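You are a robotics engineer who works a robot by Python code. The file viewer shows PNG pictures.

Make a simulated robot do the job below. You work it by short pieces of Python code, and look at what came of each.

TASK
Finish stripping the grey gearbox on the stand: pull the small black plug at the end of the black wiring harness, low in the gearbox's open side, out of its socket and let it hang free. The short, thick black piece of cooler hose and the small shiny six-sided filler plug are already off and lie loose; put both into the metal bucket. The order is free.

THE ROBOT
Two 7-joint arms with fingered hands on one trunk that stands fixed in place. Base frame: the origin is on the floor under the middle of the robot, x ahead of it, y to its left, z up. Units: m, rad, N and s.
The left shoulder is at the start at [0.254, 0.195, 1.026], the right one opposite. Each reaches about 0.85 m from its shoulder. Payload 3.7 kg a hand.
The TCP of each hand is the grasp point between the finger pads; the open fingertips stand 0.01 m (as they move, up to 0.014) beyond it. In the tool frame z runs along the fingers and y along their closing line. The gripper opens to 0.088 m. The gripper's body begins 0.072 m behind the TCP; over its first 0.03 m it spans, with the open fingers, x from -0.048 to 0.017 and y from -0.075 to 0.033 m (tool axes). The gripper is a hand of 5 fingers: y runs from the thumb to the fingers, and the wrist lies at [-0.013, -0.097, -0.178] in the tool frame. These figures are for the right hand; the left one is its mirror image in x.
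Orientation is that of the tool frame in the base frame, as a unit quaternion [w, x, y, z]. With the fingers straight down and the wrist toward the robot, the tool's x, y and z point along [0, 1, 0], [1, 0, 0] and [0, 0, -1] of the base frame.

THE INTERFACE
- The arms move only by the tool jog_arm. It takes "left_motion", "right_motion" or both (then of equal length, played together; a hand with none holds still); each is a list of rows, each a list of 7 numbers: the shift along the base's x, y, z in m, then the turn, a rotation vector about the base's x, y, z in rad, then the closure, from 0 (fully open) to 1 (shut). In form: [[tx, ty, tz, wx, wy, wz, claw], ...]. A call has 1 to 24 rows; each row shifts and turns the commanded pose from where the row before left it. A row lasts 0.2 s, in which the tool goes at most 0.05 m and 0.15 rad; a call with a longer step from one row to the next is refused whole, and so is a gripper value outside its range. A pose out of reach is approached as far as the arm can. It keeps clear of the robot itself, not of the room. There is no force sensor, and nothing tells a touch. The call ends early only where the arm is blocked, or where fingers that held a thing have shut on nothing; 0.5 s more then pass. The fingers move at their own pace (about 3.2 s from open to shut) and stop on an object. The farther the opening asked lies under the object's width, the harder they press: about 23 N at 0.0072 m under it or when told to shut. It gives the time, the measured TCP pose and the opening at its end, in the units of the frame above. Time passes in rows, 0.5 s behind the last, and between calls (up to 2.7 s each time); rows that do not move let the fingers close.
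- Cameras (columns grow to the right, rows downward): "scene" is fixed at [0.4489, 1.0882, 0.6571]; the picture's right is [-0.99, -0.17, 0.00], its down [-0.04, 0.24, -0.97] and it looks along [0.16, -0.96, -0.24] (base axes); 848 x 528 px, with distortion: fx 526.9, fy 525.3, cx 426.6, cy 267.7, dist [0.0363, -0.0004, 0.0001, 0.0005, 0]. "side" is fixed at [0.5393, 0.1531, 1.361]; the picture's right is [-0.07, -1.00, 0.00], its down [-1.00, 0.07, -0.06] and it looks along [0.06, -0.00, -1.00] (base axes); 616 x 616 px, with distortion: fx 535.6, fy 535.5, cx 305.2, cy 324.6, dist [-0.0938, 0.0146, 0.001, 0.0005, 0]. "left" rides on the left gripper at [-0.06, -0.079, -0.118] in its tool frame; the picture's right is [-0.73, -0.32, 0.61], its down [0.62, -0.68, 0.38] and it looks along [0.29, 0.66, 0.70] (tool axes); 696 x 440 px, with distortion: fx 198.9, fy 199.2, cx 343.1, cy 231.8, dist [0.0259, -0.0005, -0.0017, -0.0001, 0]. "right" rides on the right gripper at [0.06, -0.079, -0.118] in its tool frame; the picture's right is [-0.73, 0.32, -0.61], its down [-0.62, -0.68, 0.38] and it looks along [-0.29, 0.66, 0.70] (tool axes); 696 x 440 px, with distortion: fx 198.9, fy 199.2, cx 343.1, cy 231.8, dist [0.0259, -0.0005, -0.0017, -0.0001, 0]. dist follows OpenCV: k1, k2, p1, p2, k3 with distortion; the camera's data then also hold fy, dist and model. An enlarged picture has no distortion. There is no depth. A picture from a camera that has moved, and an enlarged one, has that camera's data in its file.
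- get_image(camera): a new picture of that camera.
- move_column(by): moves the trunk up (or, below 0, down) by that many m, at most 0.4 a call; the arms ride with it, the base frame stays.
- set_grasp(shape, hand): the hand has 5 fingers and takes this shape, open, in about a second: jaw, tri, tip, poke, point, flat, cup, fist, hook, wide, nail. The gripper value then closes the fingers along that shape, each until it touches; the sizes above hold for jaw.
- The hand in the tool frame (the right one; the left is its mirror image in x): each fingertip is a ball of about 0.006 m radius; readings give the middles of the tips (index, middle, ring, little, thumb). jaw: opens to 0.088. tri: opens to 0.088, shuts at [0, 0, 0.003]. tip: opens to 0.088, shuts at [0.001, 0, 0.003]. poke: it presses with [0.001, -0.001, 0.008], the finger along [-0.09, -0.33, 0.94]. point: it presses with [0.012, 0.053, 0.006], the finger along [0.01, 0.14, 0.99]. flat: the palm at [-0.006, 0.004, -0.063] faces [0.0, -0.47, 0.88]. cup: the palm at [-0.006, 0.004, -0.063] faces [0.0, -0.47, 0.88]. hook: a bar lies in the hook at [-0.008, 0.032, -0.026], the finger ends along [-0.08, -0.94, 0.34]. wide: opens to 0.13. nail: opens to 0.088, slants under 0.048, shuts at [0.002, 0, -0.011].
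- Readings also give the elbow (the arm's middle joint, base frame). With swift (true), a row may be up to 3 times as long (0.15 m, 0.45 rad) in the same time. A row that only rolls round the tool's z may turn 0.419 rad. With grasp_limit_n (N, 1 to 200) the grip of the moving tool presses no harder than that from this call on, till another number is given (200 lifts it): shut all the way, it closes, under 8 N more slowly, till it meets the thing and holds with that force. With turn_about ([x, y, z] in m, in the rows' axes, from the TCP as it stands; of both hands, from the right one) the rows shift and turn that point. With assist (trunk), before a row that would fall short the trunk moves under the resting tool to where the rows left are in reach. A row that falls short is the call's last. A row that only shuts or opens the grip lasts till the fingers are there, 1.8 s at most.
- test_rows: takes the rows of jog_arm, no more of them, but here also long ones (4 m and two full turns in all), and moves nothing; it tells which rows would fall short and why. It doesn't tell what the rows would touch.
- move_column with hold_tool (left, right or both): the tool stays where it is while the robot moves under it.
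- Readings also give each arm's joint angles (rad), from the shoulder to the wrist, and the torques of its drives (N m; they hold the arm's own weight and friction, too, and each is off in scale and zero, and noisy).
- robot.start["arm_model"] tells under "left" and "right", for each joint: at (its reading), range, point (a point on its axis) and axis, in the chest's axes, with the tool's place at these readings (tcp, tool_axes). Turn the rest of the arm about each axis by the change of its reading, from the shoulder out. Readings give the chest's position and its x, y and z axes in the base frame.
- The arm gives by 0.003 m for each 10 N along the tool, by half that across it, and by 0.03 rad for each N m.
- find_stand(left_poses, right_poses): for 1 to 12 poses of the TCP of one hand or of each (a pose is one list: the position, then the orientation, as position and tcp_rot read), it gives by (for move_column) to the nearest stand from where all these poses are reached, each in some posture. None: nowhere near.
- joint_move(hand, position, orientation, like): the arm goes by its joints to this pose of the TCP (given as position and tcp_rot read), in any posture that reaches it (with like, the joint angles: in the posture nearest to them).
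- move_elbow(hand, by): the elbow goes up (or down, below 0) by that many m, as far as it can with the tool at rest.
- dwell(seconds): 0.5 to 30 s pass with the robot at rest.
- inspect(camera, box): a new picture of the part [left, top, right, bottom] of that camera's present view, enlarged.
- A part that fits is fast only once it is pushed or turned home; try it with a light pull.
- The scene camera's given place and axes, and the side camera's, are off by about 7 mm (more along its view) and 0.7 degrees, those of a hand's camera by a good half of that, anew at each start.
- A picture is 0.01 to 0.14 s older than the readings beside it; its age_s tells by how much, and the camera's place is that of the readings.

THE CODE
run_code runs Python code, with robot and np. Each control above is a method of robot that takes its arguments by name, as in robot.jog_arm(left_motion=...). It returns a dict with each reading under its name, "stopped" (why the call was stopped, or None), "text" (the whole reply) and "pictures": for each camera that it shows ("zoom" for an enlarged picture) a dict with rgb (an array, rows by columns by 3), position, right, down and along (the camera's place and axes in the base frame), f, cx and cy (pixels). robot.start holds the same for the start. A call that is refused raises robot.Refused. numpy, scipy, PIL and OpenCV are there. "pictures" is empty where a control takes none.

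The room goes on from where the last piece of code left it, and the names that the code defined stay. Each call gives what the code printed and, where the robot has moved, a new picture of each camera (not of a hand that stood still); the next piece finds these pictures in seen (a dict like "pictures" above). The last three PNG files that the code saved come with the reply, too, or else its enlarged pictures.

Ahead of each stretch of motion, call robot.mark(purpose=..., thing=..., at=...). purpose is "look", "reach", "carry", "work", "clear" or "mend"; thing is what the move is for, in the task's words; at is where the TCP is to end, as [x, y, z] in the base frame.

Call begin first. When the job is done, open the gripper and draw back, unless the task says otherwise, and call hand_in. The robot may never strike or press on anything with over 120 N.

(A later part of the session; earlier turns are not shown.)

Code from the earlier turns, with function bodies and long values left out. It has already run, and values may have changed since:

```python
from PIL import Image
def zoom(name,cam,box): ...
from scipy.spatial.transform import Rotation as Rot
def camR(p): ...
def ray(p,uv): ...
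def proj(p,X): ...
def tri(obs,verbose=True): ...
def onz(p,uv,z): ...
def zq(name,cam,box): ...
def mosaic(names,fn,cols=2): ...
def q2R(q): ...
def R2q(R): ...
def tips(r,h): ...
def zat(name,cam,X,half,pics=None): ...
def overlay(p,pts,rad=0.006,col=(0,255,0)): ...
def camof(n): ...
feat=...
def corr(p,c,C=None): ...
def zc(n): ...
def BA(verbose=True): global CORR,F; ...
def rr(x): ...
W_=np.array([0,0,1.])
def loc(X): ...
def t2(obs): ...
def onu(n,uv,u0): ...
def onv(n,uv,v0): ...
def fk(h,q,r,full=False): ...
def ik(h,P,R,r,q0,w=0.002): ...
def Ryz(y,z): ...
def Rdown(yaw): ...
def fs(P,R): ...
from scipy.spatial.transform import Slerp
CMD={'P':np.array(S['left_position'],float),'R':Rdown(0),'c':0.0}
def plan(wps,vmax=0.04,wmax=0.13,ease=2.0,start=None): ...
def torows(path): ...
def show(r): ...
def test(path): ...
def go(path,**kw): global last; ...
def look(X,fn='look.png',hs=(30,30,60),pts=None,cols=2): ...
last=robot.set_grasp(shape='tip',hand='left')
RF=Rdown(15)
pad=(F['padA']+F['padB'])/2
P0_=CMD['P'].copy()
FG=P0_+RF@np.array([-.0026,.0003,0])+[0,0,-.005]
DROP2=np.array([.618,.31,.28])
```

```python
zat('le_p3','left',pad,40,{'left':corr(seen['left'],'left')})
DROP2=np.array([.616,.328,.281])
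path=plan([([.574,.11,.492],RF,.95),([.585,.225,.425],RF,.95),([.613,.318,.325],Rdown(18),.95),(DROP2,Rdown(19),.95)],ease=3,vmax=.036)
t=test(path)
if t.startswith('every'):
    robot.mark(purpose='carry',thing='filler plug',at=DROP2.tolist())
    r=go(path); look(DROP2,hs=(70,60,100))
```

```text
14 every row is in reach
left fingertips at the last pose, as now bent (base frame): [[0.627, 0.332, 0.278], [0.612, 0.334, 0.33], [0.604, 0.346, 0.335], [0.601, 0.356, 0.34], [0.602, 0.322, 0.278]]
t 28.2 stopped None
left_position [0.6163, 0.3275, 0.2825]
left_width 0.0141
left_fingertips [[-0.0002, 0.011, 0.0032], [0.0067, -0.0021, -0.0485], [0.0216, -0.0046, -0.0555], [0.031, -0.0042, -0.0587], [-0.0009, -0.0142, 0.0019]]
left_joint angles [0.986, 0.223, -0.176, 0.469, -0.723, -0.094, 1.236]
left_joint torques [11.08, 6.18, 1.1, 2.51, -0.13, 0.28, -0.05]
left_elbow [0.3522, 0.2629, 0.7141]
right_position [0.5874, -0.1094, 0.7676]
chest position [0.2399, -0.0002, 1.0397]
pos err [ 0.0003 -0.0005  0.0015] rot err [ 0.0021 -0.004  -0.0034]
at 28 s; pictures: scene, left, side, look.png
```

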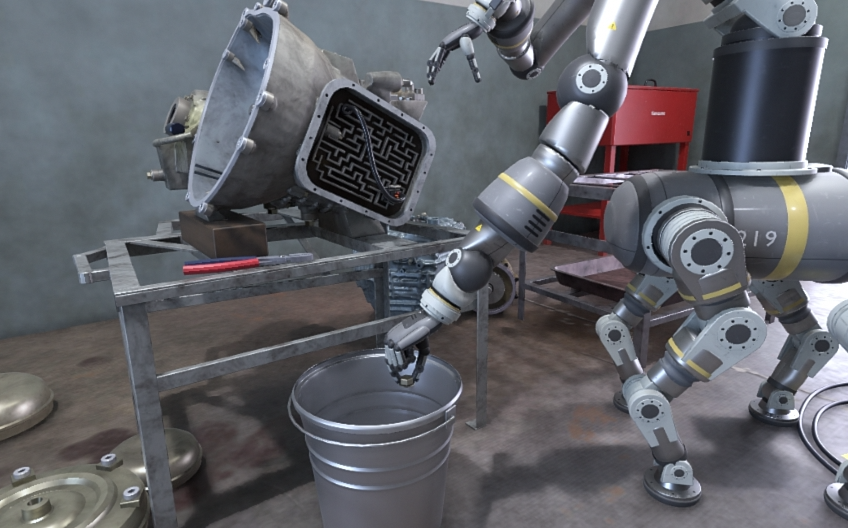

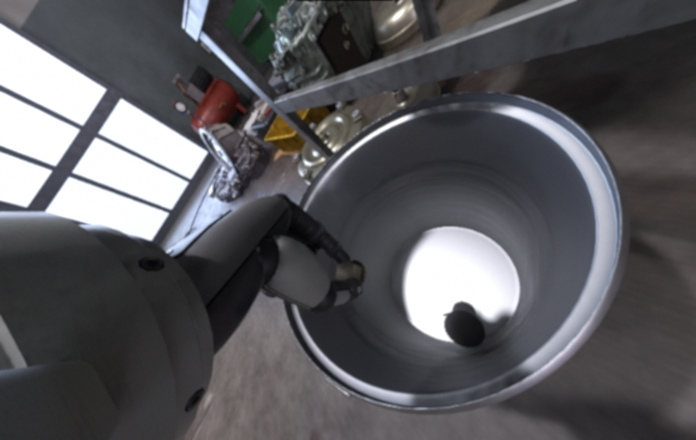

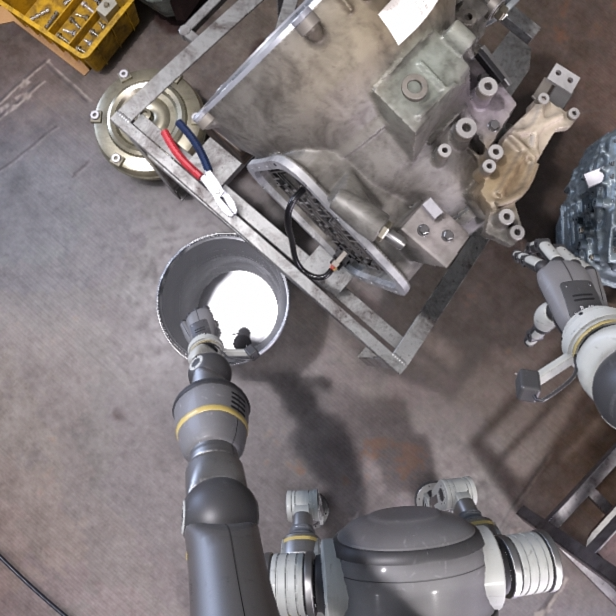

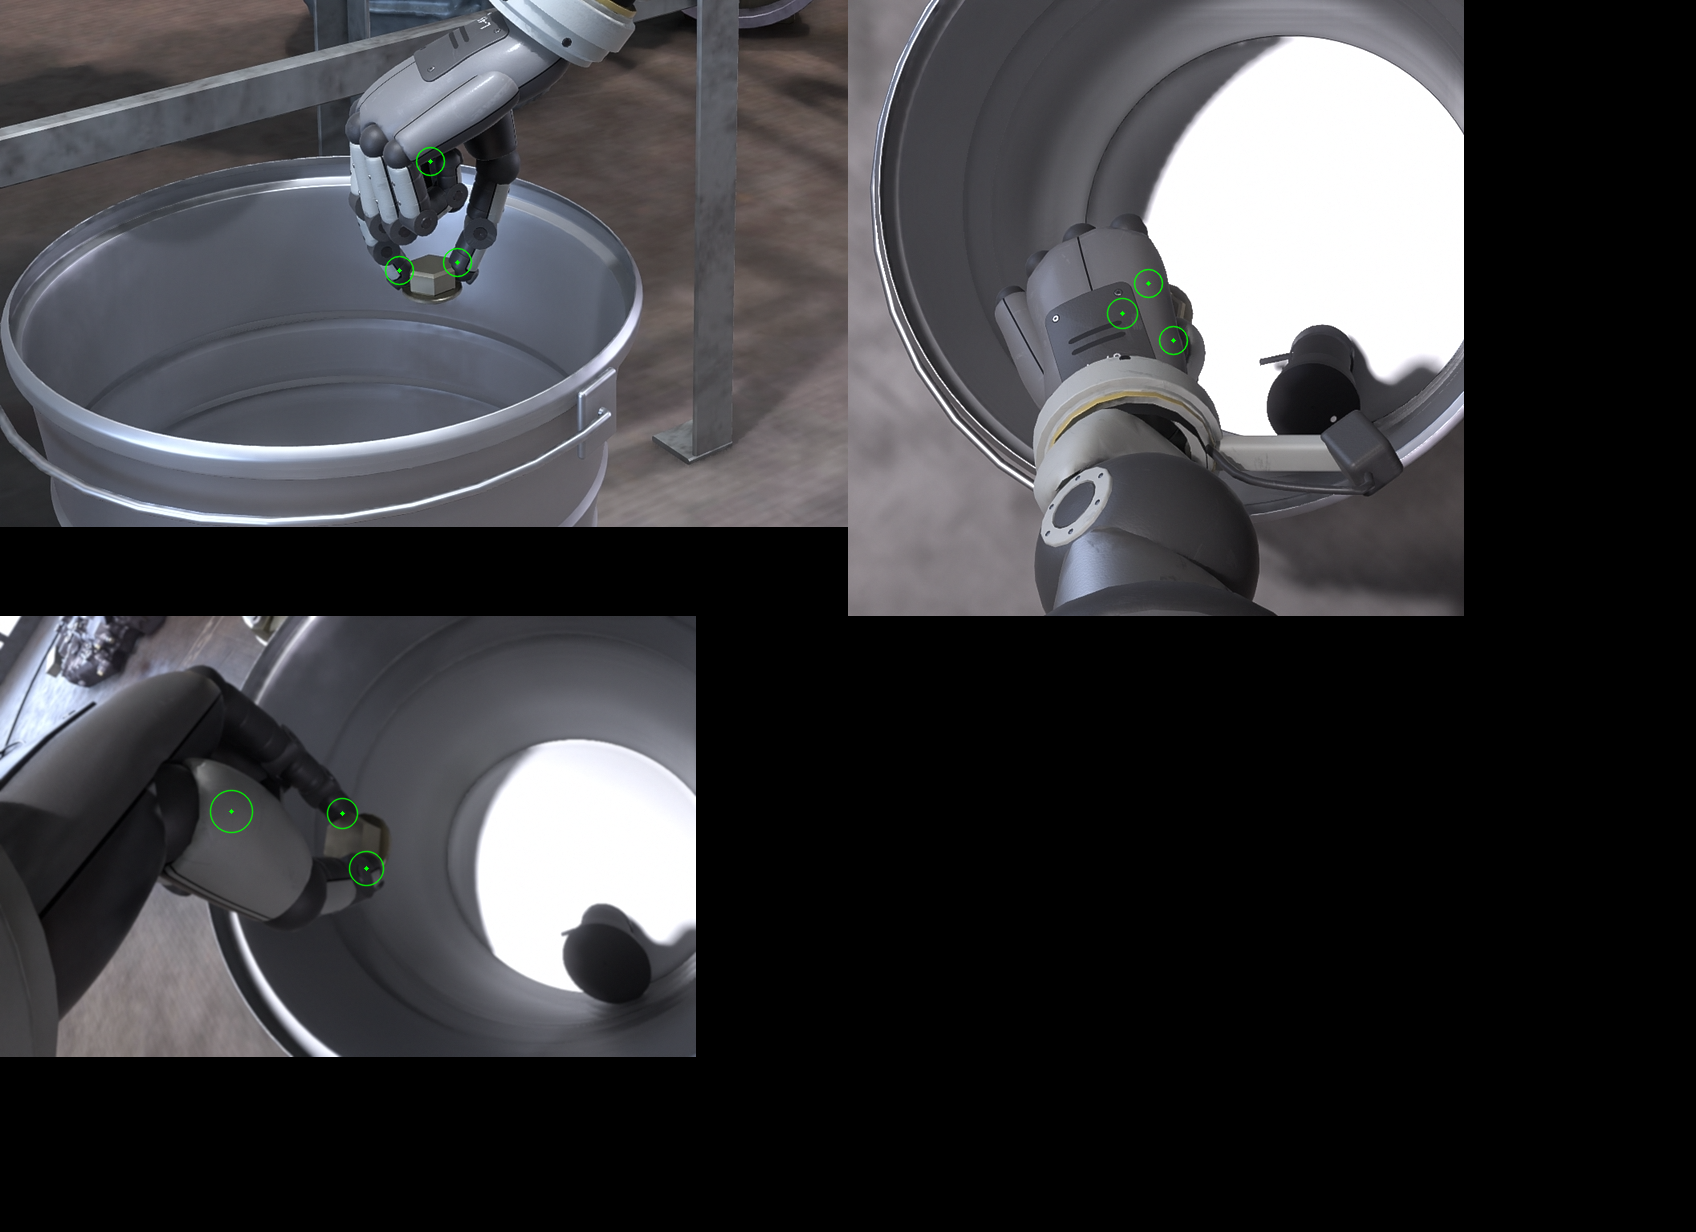

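```python
robot.mark(purpose='clear',thing='filler plug',at=DROP2.tolist())
r=go([(CMD['P'],CMD['R'],.52)])
U=np.array([np.cos(np.radians(134.8)),np.sin(np.radians(134.8)),0]);V=np.cross(U,W_)
RP=Ryz(-W_,-U)
def L(u,v,w): return pad+(u*U+v*V+w*W_)/1000
sl=Slerp([0,1],Rot.from_matrix([CMD['R'],RP]))
path=plan([([.605,.26,.42],sl(.42).as_matrix(),.52),(L(110,4,-28),sl(.86).as_matrix(),.52),(L(55,0,-14),RP,.52)],ease=1.5,wmax=.14)
path+=[(L(u,0,-14),RP,.52) for u in (40,27,17,10,7)]
q=np.array(last['left_joint angles'])
for p in path:
    q,e=ik('left',p[0],p[1],last,q);print(loc(p[0]),q,round(e,4))
t=test(path)
zoom('le_b2','left',[370,200,560,370]);
```

```text
t 30.1 stopped None
left_position [0.6166, 0.3276, 0.2827]
left_width 0.0424
left_fingertips [[0.0005, 0.0277, 0.0034], [0.0069, -0.003, -0.0388], [0.0208, -0.006, -0.0471], [0.031, -0.0064, -0.0519], [-0.0004, -0.0283, 0.0026]]
left_joint angles [0.986, 0.223, -0.176, 0.471, -0.721, -0.094, 1.236]
left_joint torques [10.17, 6.2, 0.8, 2.63, -0.04, 0.18, 0.0]
left_elbow [0.3522, 0.2629, 0.7141]
right_position [0.5874, -0.1093, 0.7676]
chest position [0.2399, -0.0002, 1.0397]
pos err [ 0.0006 -0.0004  0.0017] rot err [ 0.0021 -0.004  -0.0034]
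[ 204.9654  124.0607 -272.2703] [ 0.949   0.3085 -0.4068  0.6118 -0.3666 -0.2     1.1782] 0.0001
[ 201.0822  118.2982 -255.7383] [ 0.9029  0.397  -0.5155  0.7997 -0.0883 -0.3197  1.1399] 0.0
[ 196.0058  110.9453 -235.5412] [ 0.8627  0.4671 -0.5424  0.9635  0.1097 -0.4241  1.1382] 0.0
[ 190.6855  103.4361 -215.8945] [ 0.8288  0.5159 -0.5332  1.0889  0.2531 -0.506   1.1595] 0.0
[ 185.125    95.7815 -196.8306] [ 0.7971  0.5513 -0.5084  1.1909  0.3702 -0.5737  1.1949] 0.0
[ 179.3277   87.9922 -178.3822] [ 0.7663  0.5766 -0.4753  1.2765  0.4713 -0.6307  1.2401] 0.0
[ 173.2972   80.079  -160.5819] [ 0.7354  0.5935 -0.4375  1.3502  0.5609 -0.6786  1.293 ] 0.0
[ 167.037    72.0529 -143.4622] [ 0.7041  0.6029 -0.3971  1.4146  0.6414 -0.7184  1.3518] 0.0
[ 160.7014   63.9426 -126.4719] [ 0.6714  0.6063 -0.3548  1.4745  0.7137 -0.752   1.4166] 0.0
[ 154.4105   55.7463 -109.073 ] [ 0.6365  0.6046 -0.3108  1.5334  0.7783 -0.7809  1.4878] 0.0
[147.9871  47.4082 -91.7983] [ 0.6005  0.5967 -0.2666  1.5901  0.8351 -0.8043  1.5639] 0.0
[141.2514  38.8721 -75.1903] [ 0.5647  0.5813 -0.2238  1.6434  0.8838 -0.8217  1.6434] 0.0
[134.0235  30.0819 -59.7914] [ 0.5304  0.5575 -0.184   1.6921  0.9241 -0.8326  1.7249] 0.0
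[126.1236  20.9814 -46.1442] [ 0.4986  0.5245 -0.149   1.7348  0.9557 -0.8366  1.8066] 0.0
[117.3719  11.5145 -34.7911] [ 0.4702  0.482  -0.1201  1.77    0.9789 -0.8332  1.8864] 0.0
[107.1535   1.9666 -26.2225] [ 0.4476  0.4296 -0.0988  1.7946  0.9941 -0.8222  1.9623] 0.0
[ 86.9775  -1.0707 -19.6324] [ 0.4631  0.3635 -0.0911  1.7887  0.9955 -0.8143  2.0418] 0.0
[ 65.7438  -0.2835 -15.578 ] [ 0.4934  0.3032 -0.0899  1.7665  0.9881 -0.8063  2.1065] 0.0
[ 55.   0. -14.] [ 0.5084  0.2717 -0.0892  1.7531  0.9832 -0.7997  2.1376] 0.0
[ 40.  -0. -14.] [ 0.5418  0.2487 -0.1051  1.7325  0.9495 -0.8044  2.1563] 0.0
[ 27.  -0. -14.] [ 0.5707  0.2286 -0.1181  1.7128  0.9217 -0.8077  2.1709] 0.0
[ 17.  -0. -14.] [ 0.5928  0.2131 -0.1277  1.6966  0.9013 -0.8096  2.1812] 0.0
[ 10.  -0. -14.] [ 0.6082  0.2022 -0.1343  1.6846  0.8875 -0.8106  2.1879] 0.0
[  7.  -0. -14.] [ 0.6148  0.1975 -0.137   1.6793  0.8817 -0.8109  2.1907] 0.0
24 every row is in reach
left fingertips at the last pose, as now bent (base frame): [[0.669, 0.095, 0.521], [0.634, 0.12, 0.551], [0.619, 0.115, 0.554], [0.607, 0.113, 0.554], [0.668, 0.095, 0.576]]
le_b2 {'position': array([0.5598, 0.2455, 0.4   ]), 'right': array([-0.0679, -0.789 , -0.6106]), 'down': array([-0.8441,  0.3717, -0.3863]), 'along': array([ 0.5317,  0.4892, -0.6913]), 'f': 520.2, 'cx': 37.5, 'cy': 82.8, 'age_s': 0.055, 'rgb': (441, 696, 3)}
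at 30 s; pictures: scene, left, side, le_b2.png
```

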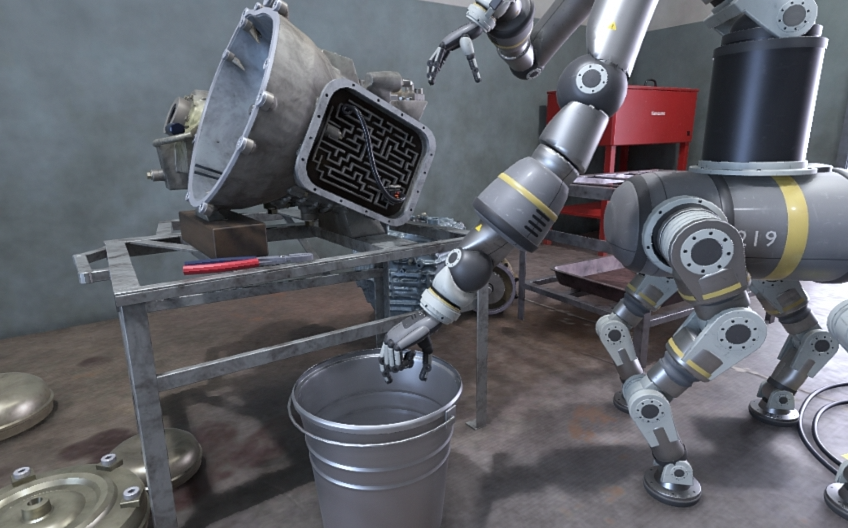

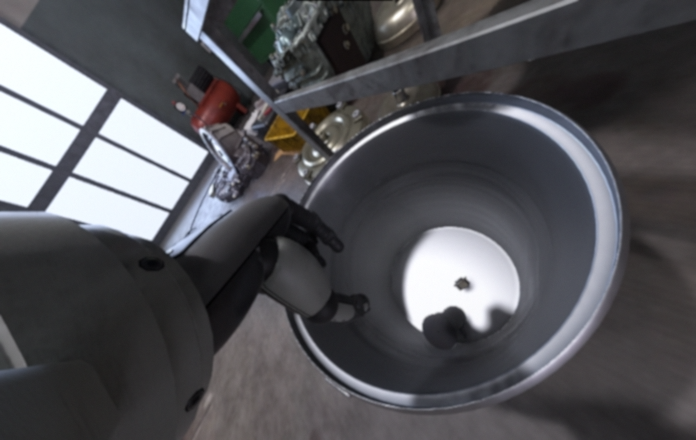

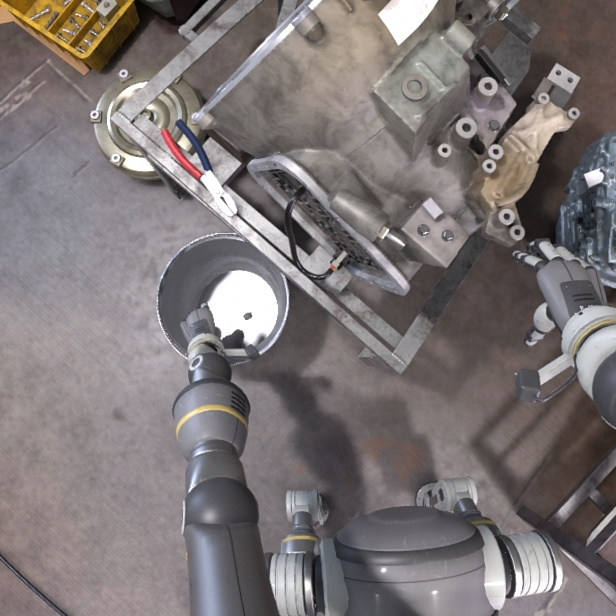

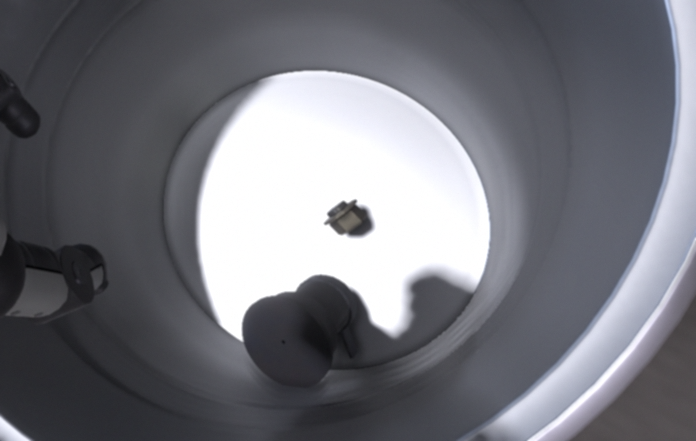

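```python
robot.mark(purpose='reach',thing='small black plug of the wiring harness',at=L(-2.5,0,-14).tolist())
r=go(path)
print([loc(x) for x in tips(last,'left')])
PTS=[F[k] for k in ['padA','padB','lat_farA','lat_farB']]
def look2(X,pts=None):
    ims=[];T=tips(last,'left')
    for cam,h in zip(['scene','side','left','right'],(25,30,42,34)):
        p=robot.get_image(camera=cam)['pictures'][cam]
        z=zat(cam[:2]+'_now',cam,X,h,{cam:corr(p,cam)})
        im=overlay(corr(z,cam),T[[0,4]],.005)
        if pts is not None:
            zz=corr(z,cam);zz['rgb']=im;im=overlay(zz,pts,.0003,(255,0,255))
        ims.append(im)
    mosaic(ims,'look.png',2)
look2(L(0,0,-14),PTS)
```

```text
t 35.2 stopped None
left_position [0.6671, 0.0969, 0.5485]
left_width 0.0424
left_fingertips [[0.0005, 0.0277, 0.0034], [0.0069, -0.003, -0.0388], [0.0205, -0.0065, -0.0452], [0.0296, -0.0066, -0.0522], [-0.0004, -0.0283, 0.0026]]
left_joint angles [0.639, 0.309, -0.253, 1.684, 0.897, -0.717, 2.307]
left_joint torques [6.48, 3.57, 1.93, 4.8, 0.2, 0.37, -0.02]
left_elbow [0.2391, 0.286, 0.7056]
right_position [0.5874, -0.1093, 0.7676]
chest position [0.2411, -0.0005, 1.0401]
pos err [0.0003 0.0001 0.0008] rot err [ 0.0005 -0.0013 -0.0002]
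[array([  3.4436,  -0.1461, -40.8541]), array([ 45.6612,  -6.5797, -10.1852]), array([ 52.0652, -20.1832,  -6.7065]), array([ 59.0666, -29.2823,  -6.6221]), array([ 4.2737,  0.6808, 15.1466])]
at 35 s; pictures: scene, left, side, look.png
```

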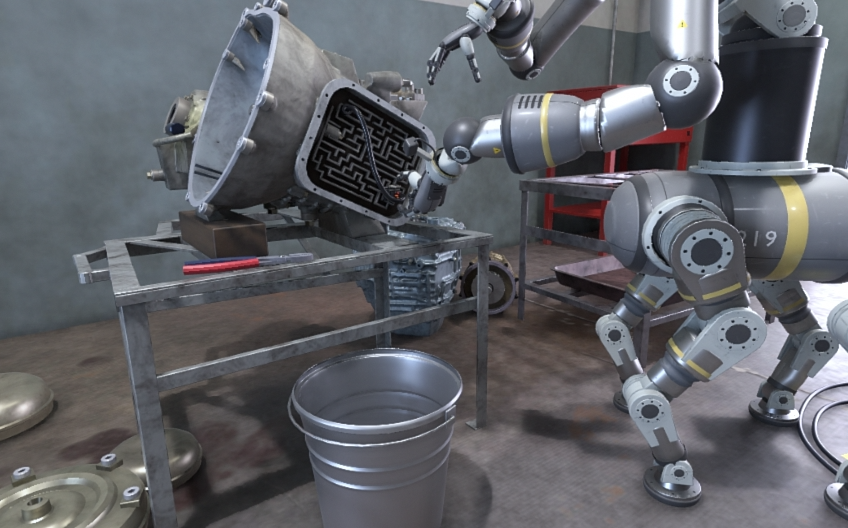

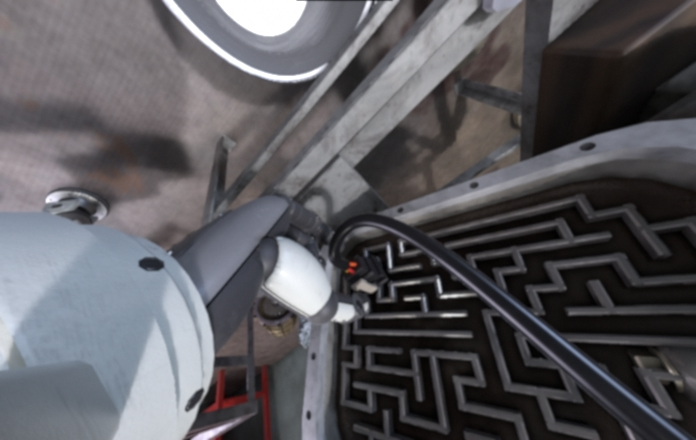

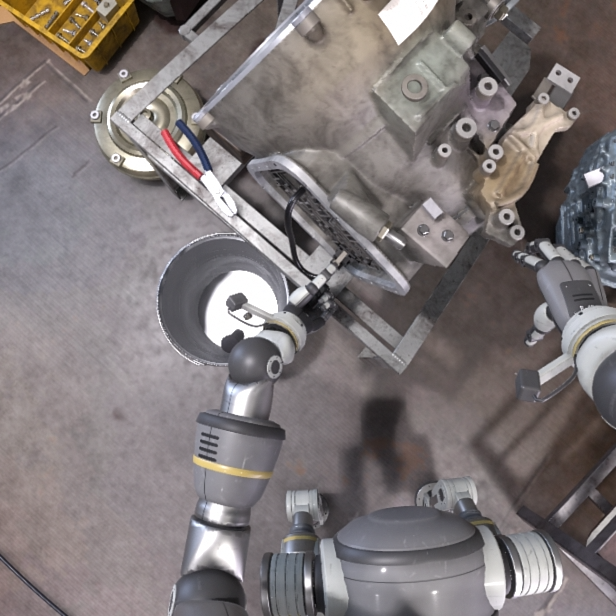

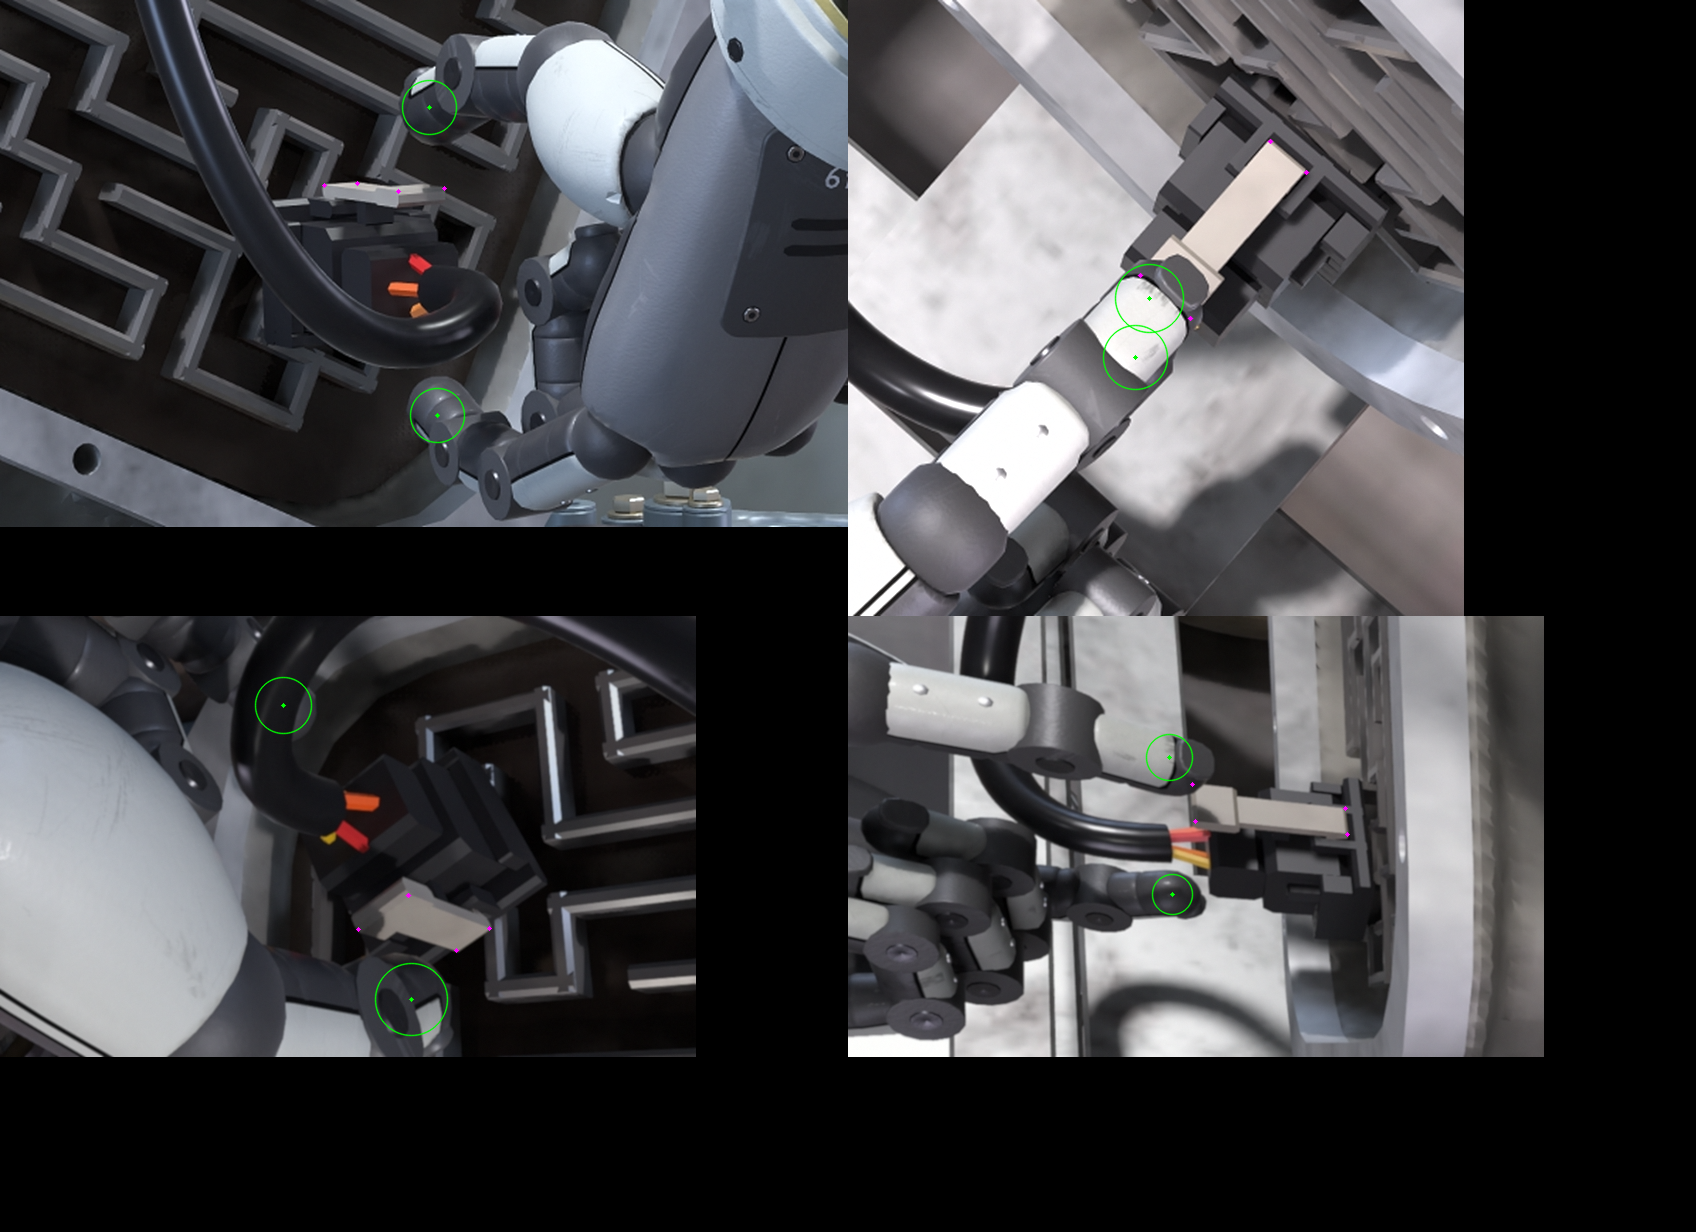

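```python
t2([('si_now',(313,298)),('ri_now',(331,147)),('sc_now',(437,108))])
t2([('ri_now',(332,278)),('sc_now',(437,403))])
def zz(name,cam,X,h):
    p=robot.get_image(camera=cam)['pictures'][cam]
    z=zat(name,cam,X,h,{cam:corr(p,cam)});Image.fromarray(z['rgb']).save(name+'.png');return z
zz('ri_a','right',L(0,0,-14),18);zz('sc_a','scene',L(0,0,-14),20);
```

```text
[0.6688 0.0934 0.5767] res mm [np.float64(0.3), np.float64(0.6), np.float64(0.8)]
   loc [ 3.1319 -0.9529 15.0901]
[0.6696 0.0924 0.5227] res mm [np.float64(0.0), np.float64(0.0)]
   loc [  1.9727  -1.0786 -38.9298]
at 35 s; pictures: ri_a.png, sc_a.png
```

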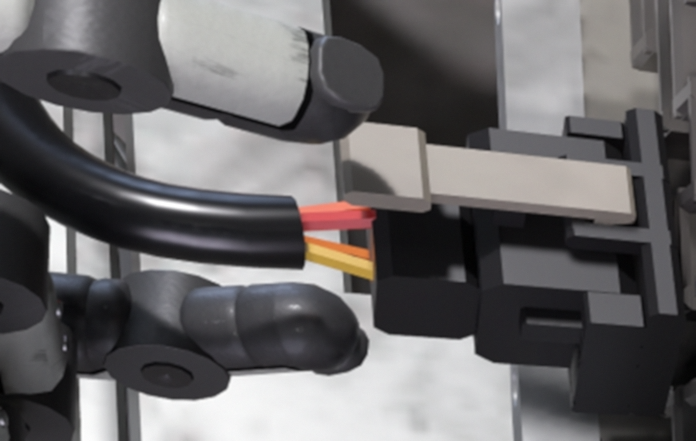

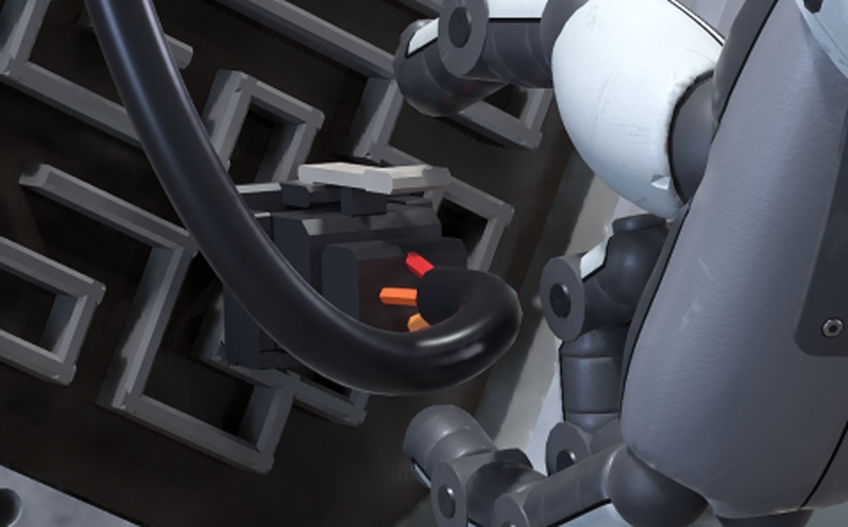

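```python
PG=L(7-8.7,0.8,-16.3)
robot.mark(purpose='reach',thing='small black plug of the wiring harness',at=PG.tolist())
P0_=CMD['P'].copy()
r=go([(P0_+.4*(PG-P0_),RP,.55),(P0_+.8*(PG-P0_),RP,.58),(PG,RP,.6),(PG,RP,1.0)],grasp_limit_n=18)
print([loc(x) for x in tips(last,'left')[[0,4]]])
look2(L(0,0,-14),PTS)
zz('ri_a','right',L(0,0,-14),18);zz('sc_a','scene',L(0,0,-14),20);
```

```text
t 37.9 stopped None
left_position [0.6739, 0.0914, 0.545]
left_width 0.0163
left_fingertips [[0.0001, 0.0117, 0.0032], [0.007, -0.0035, -0.0447], [0.0211, -0.0058, -0.0509], [0.0308, -0.0055, -0.0563], [-0.0001, -0.0172, 0.0021]]
left_joint angles [0.66, 0.293, -0.262, 1.656, 0.892, -0.712, 2.3]
left_joint torques [8.0, 3.68, 2.06, 5.89, 0.54, 0.79, -0.07]
left_elbow [0.2446, 0.2839, 0.7055]
right_position [0.5874, -0.1093, 0.7677]
chest position [0.2411, -0.0005, 1.0401]
pos err [ 0.0004  0.0002 -0.0004] rot err [-0.0002 -0.0032 -0.0009]
[array([ -5.0635,   1.1891, -28.3478]), array([-3.8947,  1.3302,  0.5498])]
at 38 s; pictures: scene, left, side, look.png, ri_a.png, sc_a.png
```

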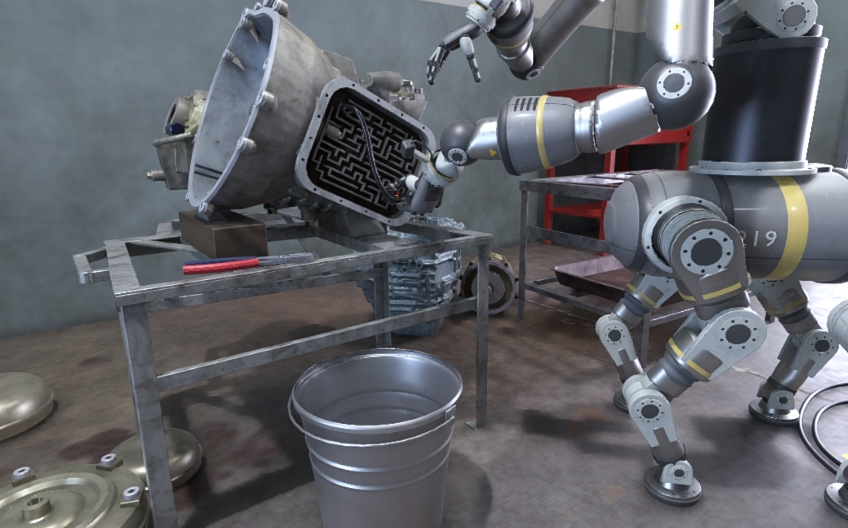

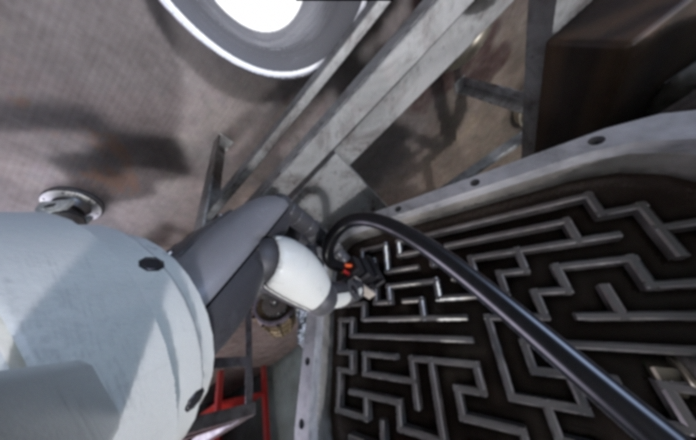

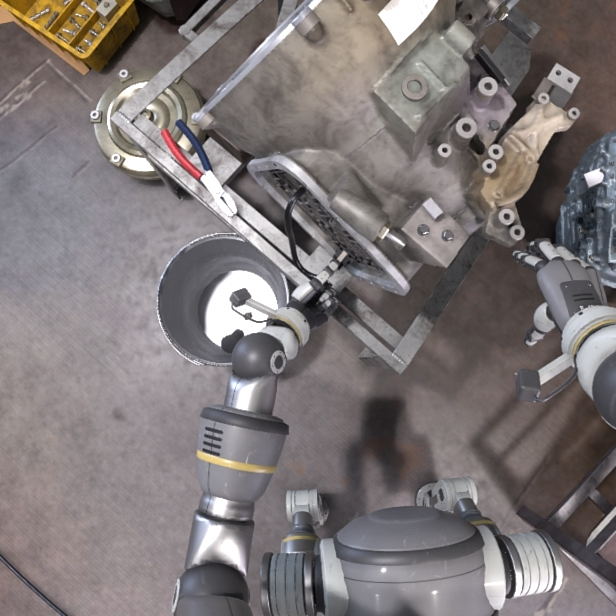

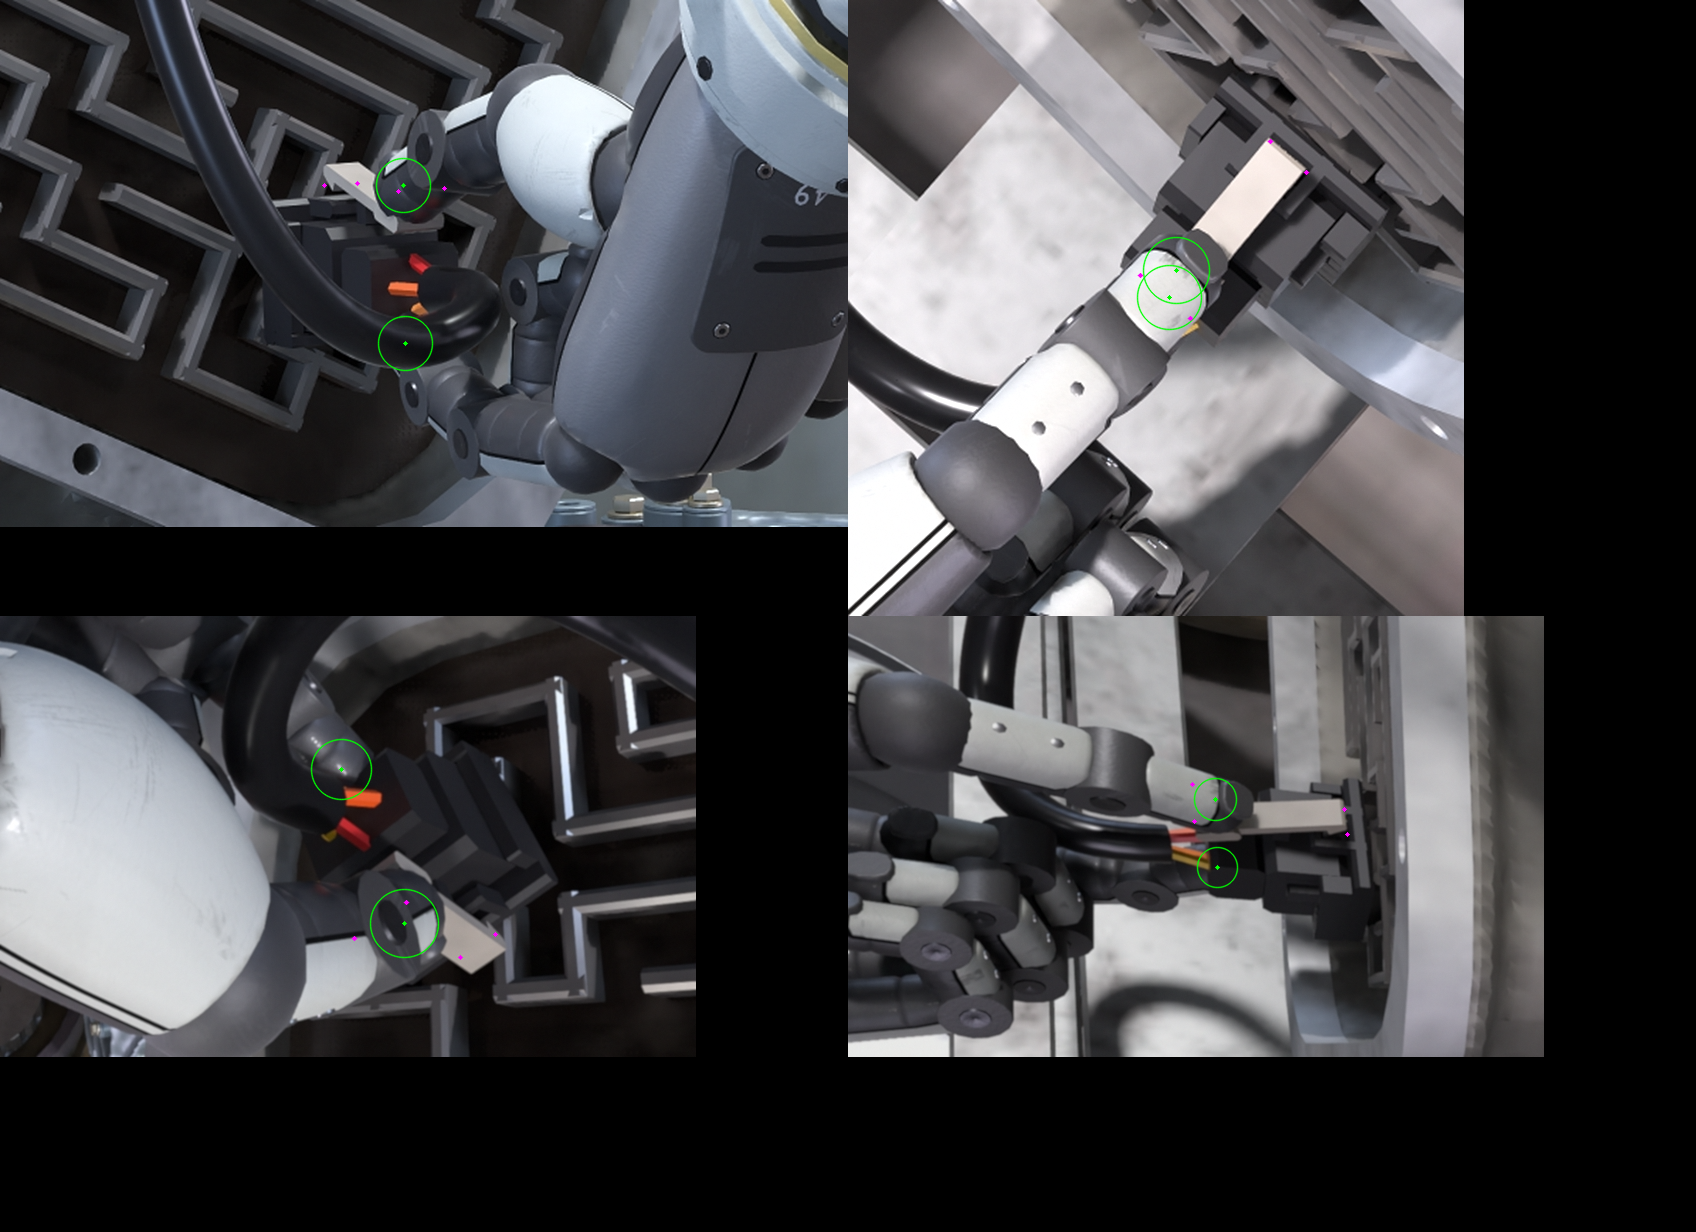

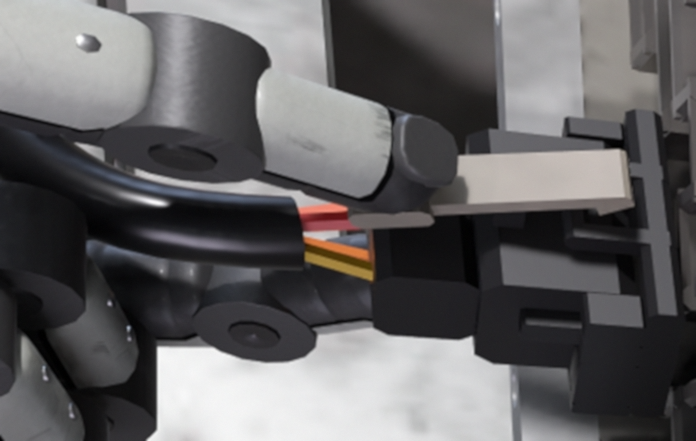

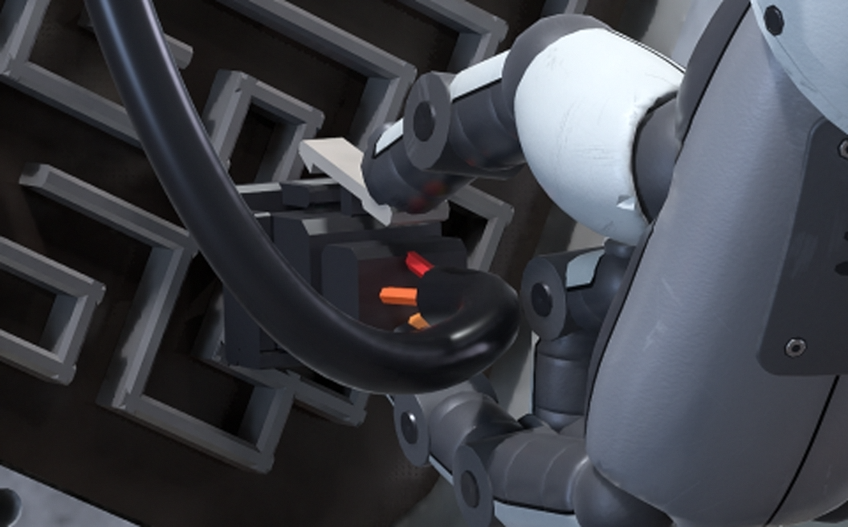

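```python
robot.mark(purpose='work',thing='small black plug of the wiring harness',at=(PG+U*.035).tolist())
r=go([(PG+U*d/1000,RP,1.0) for d in (1.5,3.5,5.5,7.5,9.5)])
print([loc(x) for x in tips(last,'left')[[0,4]]])
look2(L(5,0,-14),PTS)
zz('ri_a','right',L(0,0,-14),18);
```

```text
t 39.4 stopped None
left_position [0.6687, 0.0967, 0.5462]
left_width 0.0096
left_fingertips [[-0.0006, 0.0091, 0.0034], [0.0071, -0.0022, -0.0493], [0.0211, -0.0047, -0.055], [0.031, -0.0054, -0.0587], [-0.0001, -0.0093, 0.0008]]
left_joint angles [0.642, 0.305, -0.255, 1.67, 0.908, -0.71, 2.293]
left_joint torques [5.89, 6.53, 3.16, 4.78, 0.15, 0.4, -0.08]
left_elbow [0.2399, 0.2885, 0.7074]
right_position [0.5875, -0.1094, 0.7673]
chest position [0.2413, -0.0006, 1.04]
pos err [ 0.0019 -0.0012  0.0008] rot err [-0.0013 -0.0005 -0.0009]
[array([  2.1767,   1.9046, -24.5512]), array([ 4.8012,  1.4169, -6.1543])]
at 39 s; pictures: scene, left, side, look.png, ri_a.png
```

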